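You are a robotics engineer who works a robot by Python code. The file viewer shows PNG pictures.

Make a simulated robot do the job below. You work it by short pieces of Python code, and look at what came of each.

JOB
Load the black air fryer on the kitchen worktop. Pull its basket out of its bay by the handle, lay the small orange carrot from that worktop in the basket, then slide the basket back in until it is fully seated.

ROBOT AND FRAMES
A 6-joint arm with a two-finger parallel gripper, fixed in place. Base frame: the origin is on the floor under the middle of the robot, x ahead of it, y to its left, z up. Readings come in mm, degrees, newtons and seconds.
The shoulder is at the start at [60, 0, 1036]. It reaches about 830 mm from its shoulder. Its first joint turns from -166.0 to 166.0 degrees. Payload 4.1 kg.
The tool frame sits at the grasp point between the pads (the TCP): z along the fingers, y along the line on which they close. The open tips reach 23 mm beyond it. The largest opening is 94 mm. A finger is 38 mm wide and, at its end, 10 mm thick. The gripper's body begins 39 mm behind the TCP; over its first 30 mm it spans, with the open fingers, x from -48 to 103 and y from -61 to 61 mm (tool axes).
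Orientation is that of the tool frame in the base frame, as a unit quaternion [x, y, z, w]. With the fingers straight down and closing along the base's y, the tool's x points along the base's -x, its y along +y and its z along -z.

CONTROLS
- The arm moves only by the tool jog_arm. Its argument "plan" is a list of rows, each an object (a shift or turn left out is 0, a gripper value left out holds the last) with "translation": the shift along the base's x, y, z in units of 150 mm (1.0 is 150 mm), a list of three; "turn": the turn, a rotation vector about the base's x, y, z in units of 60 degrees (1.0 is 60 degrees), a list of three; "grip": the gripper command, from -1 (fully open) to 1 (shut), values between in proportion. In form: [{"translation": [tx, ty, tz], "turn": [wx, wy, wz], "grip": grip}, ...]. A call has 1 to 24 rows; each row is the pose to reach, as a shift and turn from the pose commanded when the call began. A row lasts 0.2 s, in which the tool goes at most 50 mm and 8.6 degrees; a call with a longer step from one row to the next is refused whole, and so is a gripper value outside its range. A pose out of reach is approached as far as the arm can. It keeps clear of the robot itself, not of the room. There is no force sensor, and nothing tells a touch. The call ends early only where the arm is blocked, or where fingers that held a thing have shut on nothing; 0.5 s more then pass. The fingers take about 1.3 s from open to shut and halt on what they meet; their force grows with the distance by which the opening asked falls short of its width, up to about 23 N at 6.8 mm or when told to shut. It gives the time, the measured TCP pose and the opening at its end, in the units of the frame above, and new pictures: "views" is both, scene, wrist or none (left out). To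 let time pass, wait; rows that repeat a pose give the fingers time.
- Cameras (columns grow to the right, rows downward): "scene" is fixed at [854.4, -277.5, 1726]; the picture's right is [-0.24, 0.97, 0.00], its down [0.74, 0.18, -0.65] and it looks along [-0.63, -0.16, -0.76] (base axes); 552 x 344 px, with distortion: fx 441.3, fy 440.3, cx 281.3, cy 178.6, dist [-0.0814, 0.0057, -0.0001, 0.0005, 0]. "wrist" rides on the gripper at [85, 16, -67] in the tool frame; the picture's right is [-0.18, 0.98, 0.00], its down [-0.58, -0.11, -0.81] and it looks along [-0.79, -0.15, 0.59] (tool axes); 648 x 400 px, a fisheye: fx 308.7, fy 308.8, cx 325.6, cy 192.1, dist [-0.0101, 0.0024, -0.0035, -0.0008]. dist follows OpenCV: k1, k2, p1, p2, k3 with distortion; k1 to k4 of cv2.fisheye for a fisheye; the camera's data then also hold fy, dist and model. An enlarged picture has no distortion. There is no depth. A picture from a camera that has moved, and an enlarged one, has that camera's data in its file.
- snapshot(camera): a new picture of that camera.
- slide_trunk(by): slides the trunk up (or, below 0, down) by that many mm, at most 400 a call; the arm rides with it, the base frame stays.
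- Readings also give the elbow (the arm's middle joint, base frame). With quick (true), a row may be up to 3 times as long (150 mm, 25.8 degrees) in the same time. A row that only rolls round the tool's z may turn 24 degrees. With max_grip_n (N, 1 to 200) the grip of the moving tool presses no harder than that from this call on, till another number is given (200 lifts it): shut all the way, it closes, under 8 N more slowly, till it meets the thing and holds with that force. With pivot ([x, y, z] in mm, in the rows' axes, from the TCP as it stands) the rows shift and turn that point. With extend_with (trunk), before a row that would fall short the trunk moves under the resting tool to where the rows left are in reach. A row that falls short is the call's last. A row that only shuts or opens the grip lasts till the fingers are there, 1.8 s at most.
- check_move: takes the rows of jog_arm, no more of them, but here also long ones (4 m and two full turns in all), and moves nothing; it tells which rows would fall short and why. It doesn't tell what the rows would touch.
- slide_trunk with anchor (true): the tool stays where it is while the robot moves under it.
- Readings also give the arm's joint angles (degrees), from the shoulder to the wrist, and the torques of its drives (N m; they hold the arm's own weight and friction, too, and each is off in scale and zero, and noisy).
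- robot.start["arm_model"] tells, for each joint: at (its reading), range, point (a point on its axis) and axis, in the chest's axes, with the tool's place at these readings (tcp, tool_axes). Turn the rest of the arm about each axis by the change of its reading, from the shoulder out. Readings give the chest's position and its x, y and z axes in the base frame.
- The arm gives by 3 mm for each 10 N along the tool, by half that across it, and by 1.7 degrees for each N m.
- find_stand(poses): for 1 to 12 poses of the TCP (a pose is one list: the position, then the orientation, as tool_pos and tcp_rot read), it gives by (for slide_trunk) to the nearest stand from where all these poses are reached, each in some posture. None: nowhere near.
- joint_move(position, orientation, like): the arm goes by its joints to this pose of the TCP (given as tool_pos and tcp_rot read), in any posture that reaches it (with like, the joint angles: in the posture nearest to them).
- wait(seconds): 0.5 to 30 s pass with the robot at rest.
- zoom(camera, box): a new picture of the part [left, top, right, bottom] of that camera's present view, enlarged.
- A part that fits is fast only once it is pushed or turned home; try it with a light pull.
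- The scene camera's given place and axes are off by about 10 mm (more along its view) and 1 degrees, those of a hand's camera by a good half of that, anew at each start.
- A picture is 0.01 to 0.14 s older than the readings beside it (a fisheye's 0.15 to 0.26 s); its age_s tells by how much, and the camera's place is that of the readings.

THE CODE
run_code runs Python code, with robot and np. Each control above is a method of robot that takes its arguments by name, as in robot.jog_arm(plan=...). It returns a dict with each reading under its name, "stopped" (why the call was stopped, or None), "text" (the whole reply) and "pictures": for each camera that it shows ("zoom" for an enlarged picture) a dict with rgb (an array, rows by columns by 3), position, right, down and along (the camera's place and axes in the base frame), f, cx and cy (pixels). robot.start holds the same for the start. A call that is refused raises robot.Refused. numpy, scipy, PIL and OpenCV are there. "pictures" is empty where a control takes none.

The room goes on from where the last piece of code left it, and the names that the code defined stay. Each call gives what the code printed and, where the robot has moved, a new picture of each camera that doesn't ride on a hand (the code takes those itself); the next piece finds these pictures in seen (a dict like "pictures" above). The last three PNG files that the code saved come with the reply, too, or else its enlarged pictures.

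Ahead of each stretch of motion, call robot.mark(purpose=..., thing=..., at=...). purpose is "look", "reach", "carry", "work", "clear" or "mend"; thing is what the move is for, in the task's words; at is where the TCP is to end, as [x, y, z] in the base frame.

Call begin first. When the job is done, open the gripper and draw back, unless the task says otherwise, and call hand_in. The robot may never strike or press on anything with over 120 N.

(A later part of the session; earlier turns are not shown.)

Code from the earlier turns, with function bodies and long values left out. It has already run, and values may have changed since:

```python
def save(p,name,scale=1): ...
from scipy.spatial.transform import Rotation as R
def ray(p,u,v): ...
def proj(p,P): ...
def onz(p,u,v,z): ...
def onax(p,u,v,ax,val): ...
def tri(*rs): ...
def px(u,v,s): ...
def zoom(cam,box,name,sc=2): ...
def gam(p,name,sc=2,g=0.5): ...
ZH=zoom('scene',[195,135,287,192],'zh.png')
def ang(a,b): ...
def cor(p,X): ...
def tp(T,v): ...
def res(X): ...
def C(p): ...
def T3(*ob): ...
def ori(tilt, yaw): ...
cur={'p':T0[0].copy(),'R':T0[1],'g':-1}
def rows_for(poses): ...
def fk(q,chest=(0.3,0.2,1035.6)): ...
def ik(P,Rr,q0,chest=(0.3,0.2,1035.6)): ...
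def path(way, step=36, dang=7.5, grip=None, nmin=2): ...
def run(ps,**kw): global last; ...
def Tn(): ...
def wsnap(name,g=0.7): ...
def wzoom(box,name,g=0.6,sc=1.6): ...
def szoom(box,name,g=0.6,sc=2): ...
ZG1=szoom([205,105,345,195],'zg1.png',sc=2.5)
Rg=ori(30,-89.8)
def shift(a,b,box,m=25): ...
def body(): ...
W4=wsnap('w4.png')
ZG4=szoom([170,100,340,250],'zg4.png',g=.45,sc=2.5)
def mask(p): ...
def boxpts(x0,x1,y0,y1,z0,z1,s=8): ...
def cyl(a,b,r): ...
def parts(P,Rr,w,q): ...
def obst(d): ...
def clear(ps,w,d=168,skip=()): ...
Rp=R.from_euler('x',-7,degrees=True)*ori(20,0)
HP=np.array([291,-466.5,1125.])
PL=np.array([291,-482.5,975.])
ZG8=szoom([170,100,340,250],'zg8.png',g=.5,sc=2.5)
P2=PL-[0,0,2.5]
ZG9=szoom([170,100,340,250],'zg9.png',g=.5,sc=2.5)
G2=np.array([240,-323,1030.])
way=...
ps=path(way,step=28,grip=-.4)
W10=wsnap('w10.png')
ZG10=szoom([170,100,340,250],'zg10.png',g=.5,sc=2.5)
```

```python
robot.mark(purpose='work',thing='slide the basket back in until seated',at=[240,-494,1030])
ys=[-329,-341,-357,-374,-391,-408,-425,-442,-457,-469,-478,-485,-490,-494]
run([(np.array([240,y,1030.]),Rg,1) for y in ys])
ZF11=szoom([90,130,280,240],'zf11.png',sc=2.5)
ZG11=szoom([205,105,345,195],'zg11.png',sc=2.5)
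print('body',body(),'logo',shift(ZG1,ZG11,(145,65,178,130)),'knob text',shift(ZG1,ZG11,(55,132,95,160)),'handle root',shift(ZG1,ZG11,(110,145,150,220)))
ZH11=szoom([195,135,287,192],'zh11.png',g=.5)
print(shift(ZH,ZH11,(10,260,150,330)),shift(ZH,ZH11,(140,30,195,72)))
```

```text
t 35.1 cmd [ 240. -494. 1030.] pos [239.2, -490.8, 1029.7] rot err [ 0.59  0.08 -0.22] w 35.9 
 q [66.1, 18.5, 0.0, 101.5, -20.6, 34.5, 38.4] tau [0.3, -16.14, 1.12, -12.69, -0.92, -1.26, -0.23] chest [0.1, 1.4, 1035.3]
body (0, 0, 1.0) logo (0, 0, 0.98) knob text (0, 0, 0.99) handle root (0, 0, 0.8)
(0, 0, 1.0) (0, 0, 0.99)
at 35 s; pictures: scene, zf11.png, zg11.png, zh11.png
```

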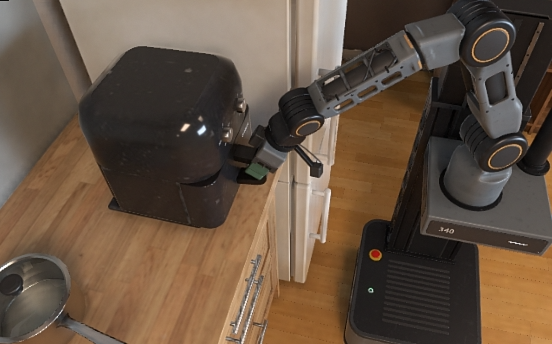

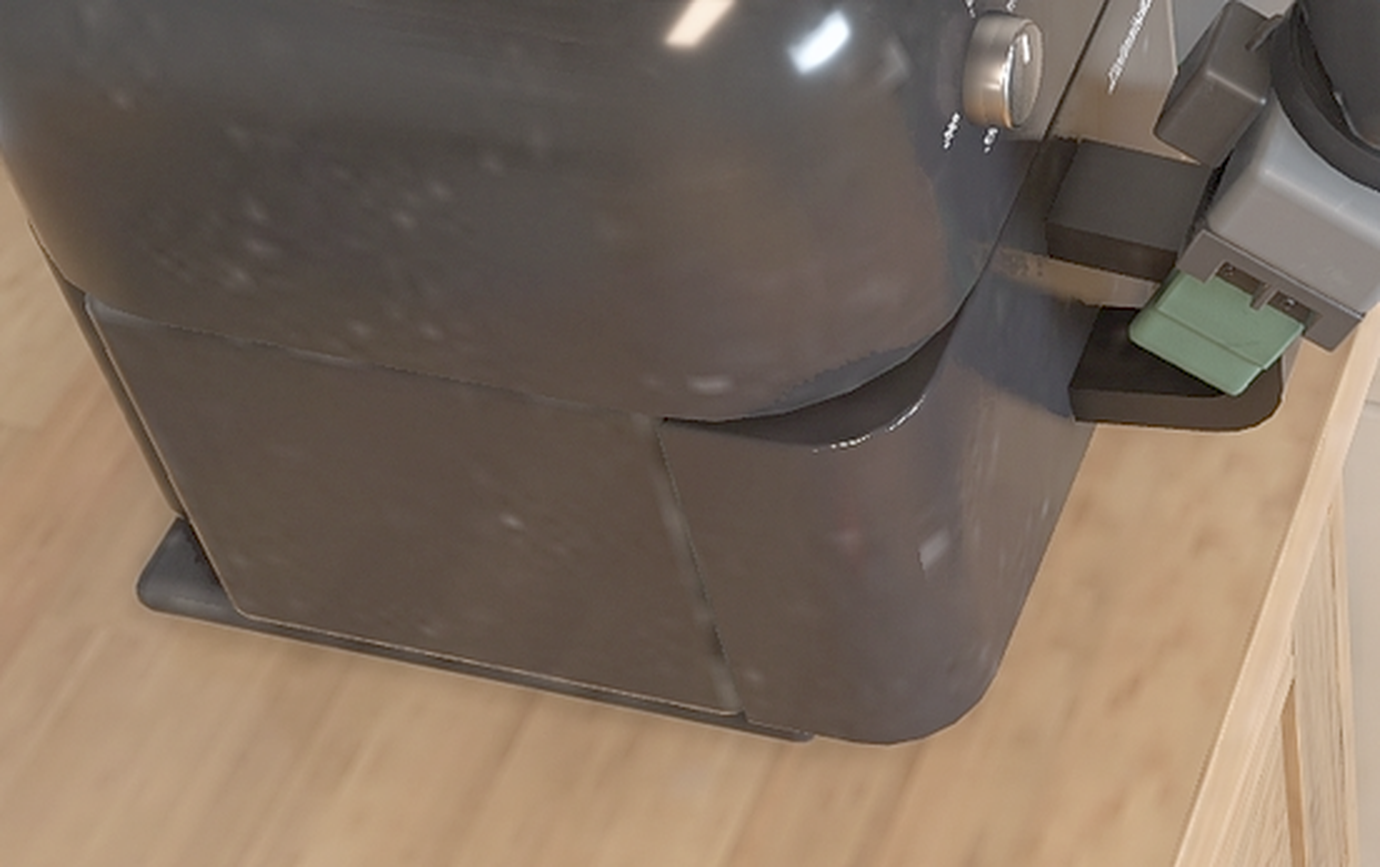

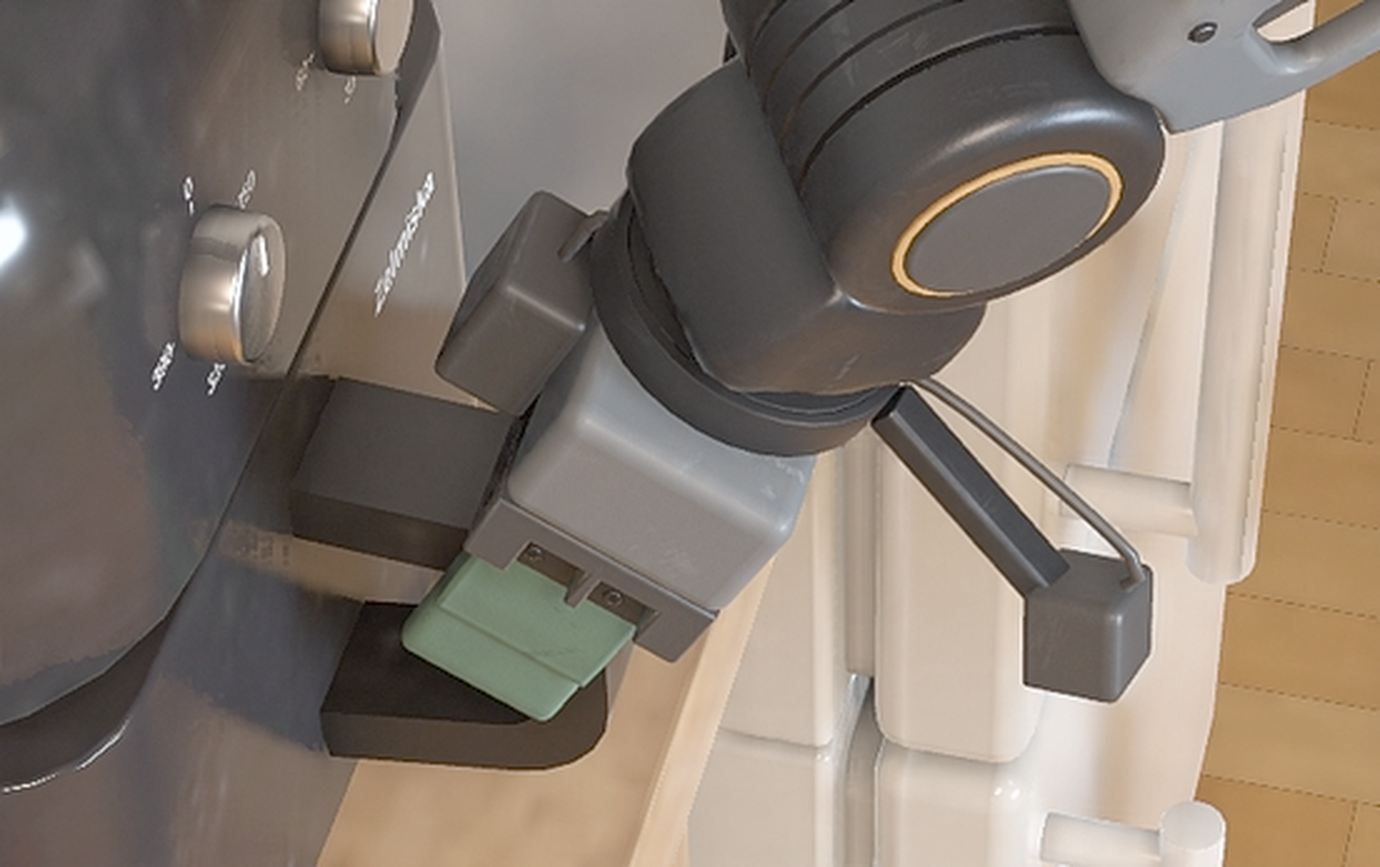

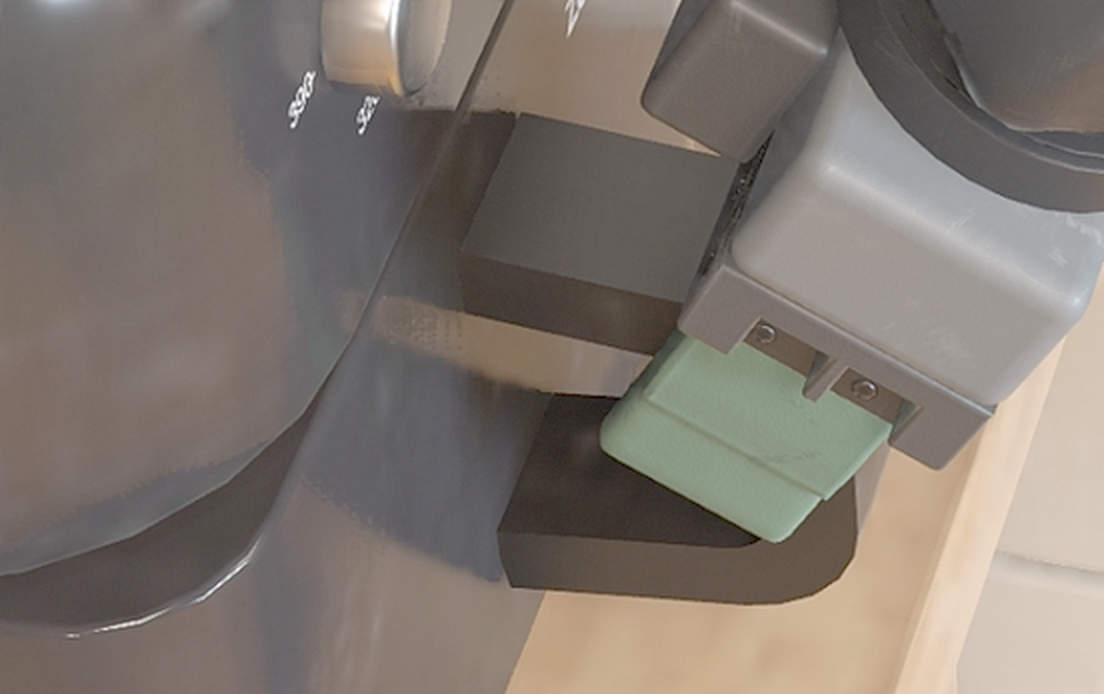

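```python
E=np.array([243,-400,1150.])
robot.mark(purpose='clear',thing='air fryer basket handle',at=E.tolist())
run([(cur['p'],Rg,-1)]+path([([240,-465,1078],Rg),(E,Rg)],step=32,grip=-1))
ZF12=szoom([90,130,280,240],'zf12.png',sc=2.5)
ZH12=szoom([195,135,287,192],'zh12.png',g=.5)
print('body',body(),'panel',shift(ZH,ZH12,(10,260,150,330)),'handle',shift(ZH,ZH12,(225,50,460,310)))
W12=wsnap('w12.png')
```

```text
t 38.0 cmd [ 243. -400. 1150.] pos [243.0, -399.9, 1150.0] rot err [ 0.   -0.2  -0.31] w 93.6 
 q [59.6, -2.1, 0.0, 106.0, -18.9, 51.1, 39.1] tau [-1.43, -10.66, 1.0, -9.2, -0.26, -0.35, 0.07] chest [-0.2, -0.0, 1035.3]
body (0, 0, 1.0) panel (0, 0, 1.0) handle (0, 0, 1.0)
at 38 s; pictures: scene, zf12.png, zh12.png, w12.png
```

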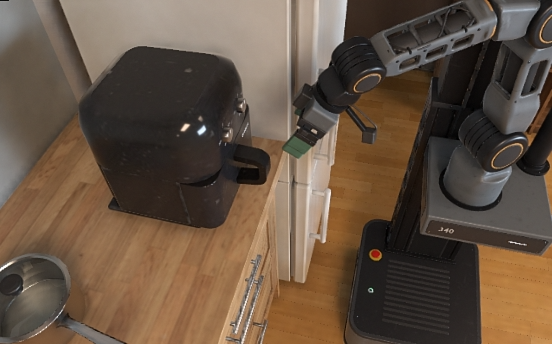

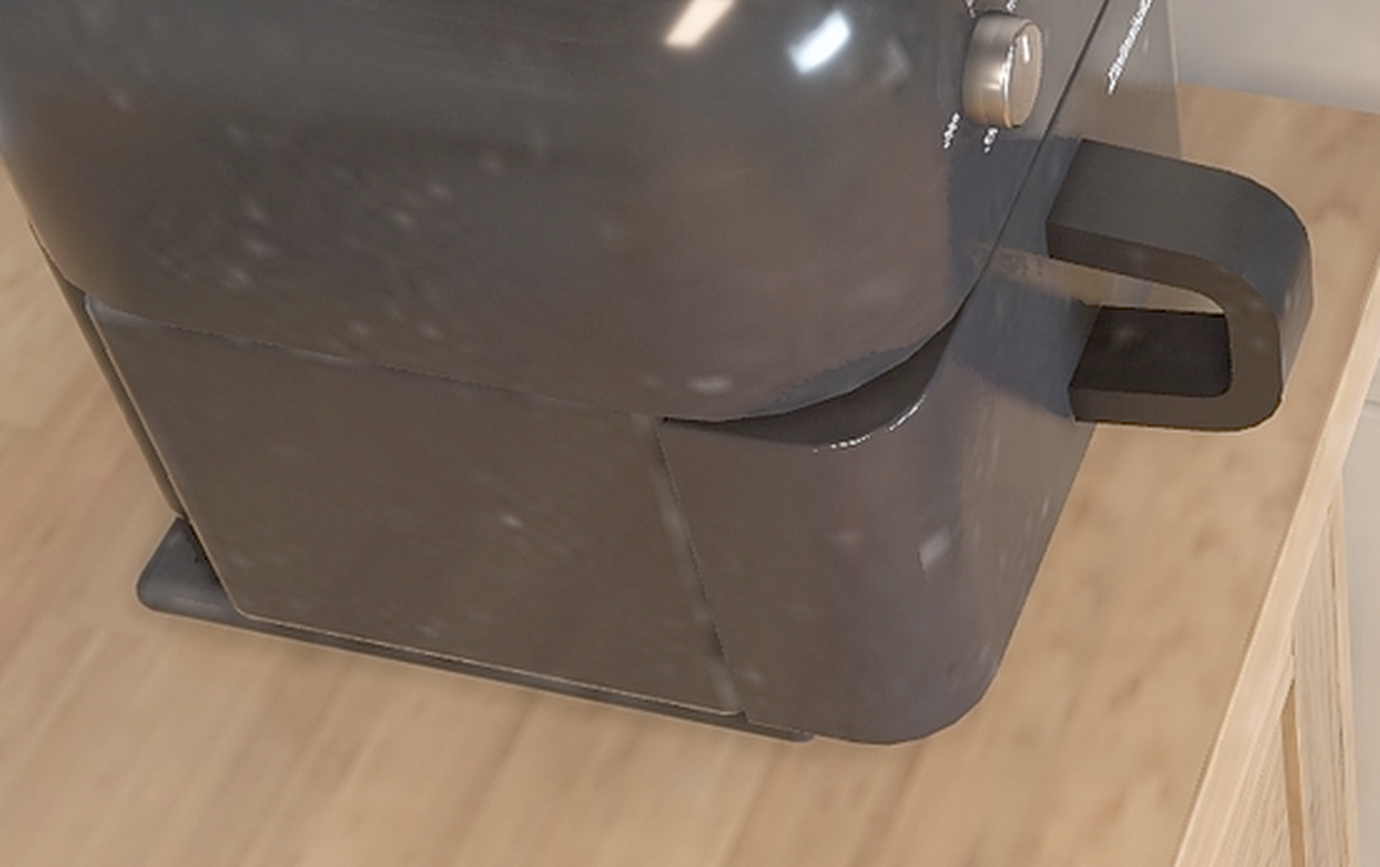

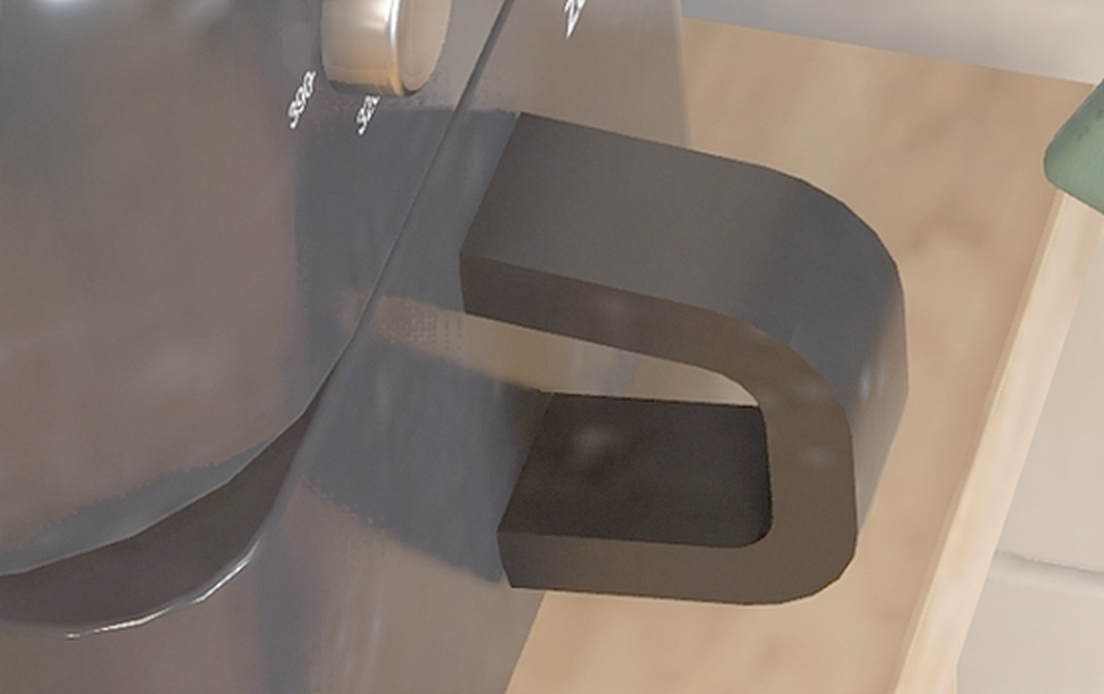

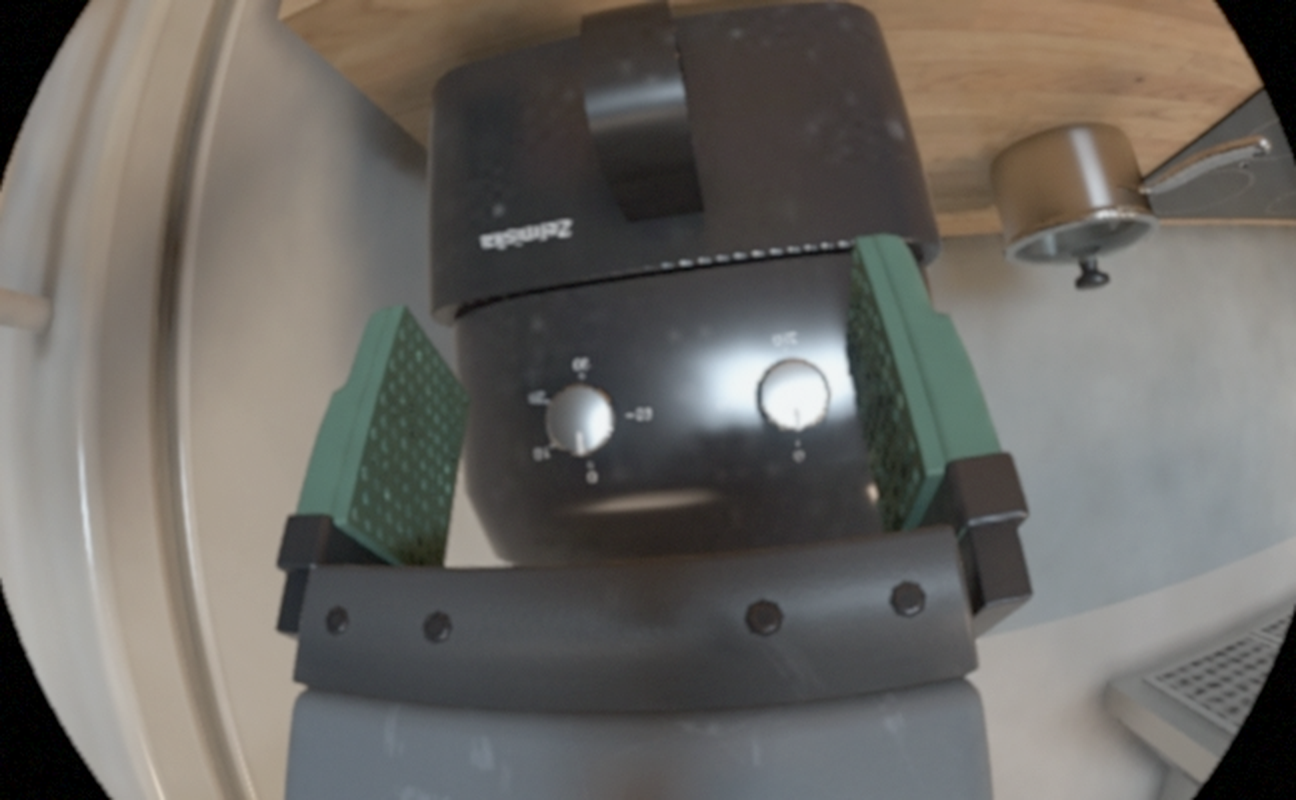

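Request:
hand_in()

```text
Handed in.
```

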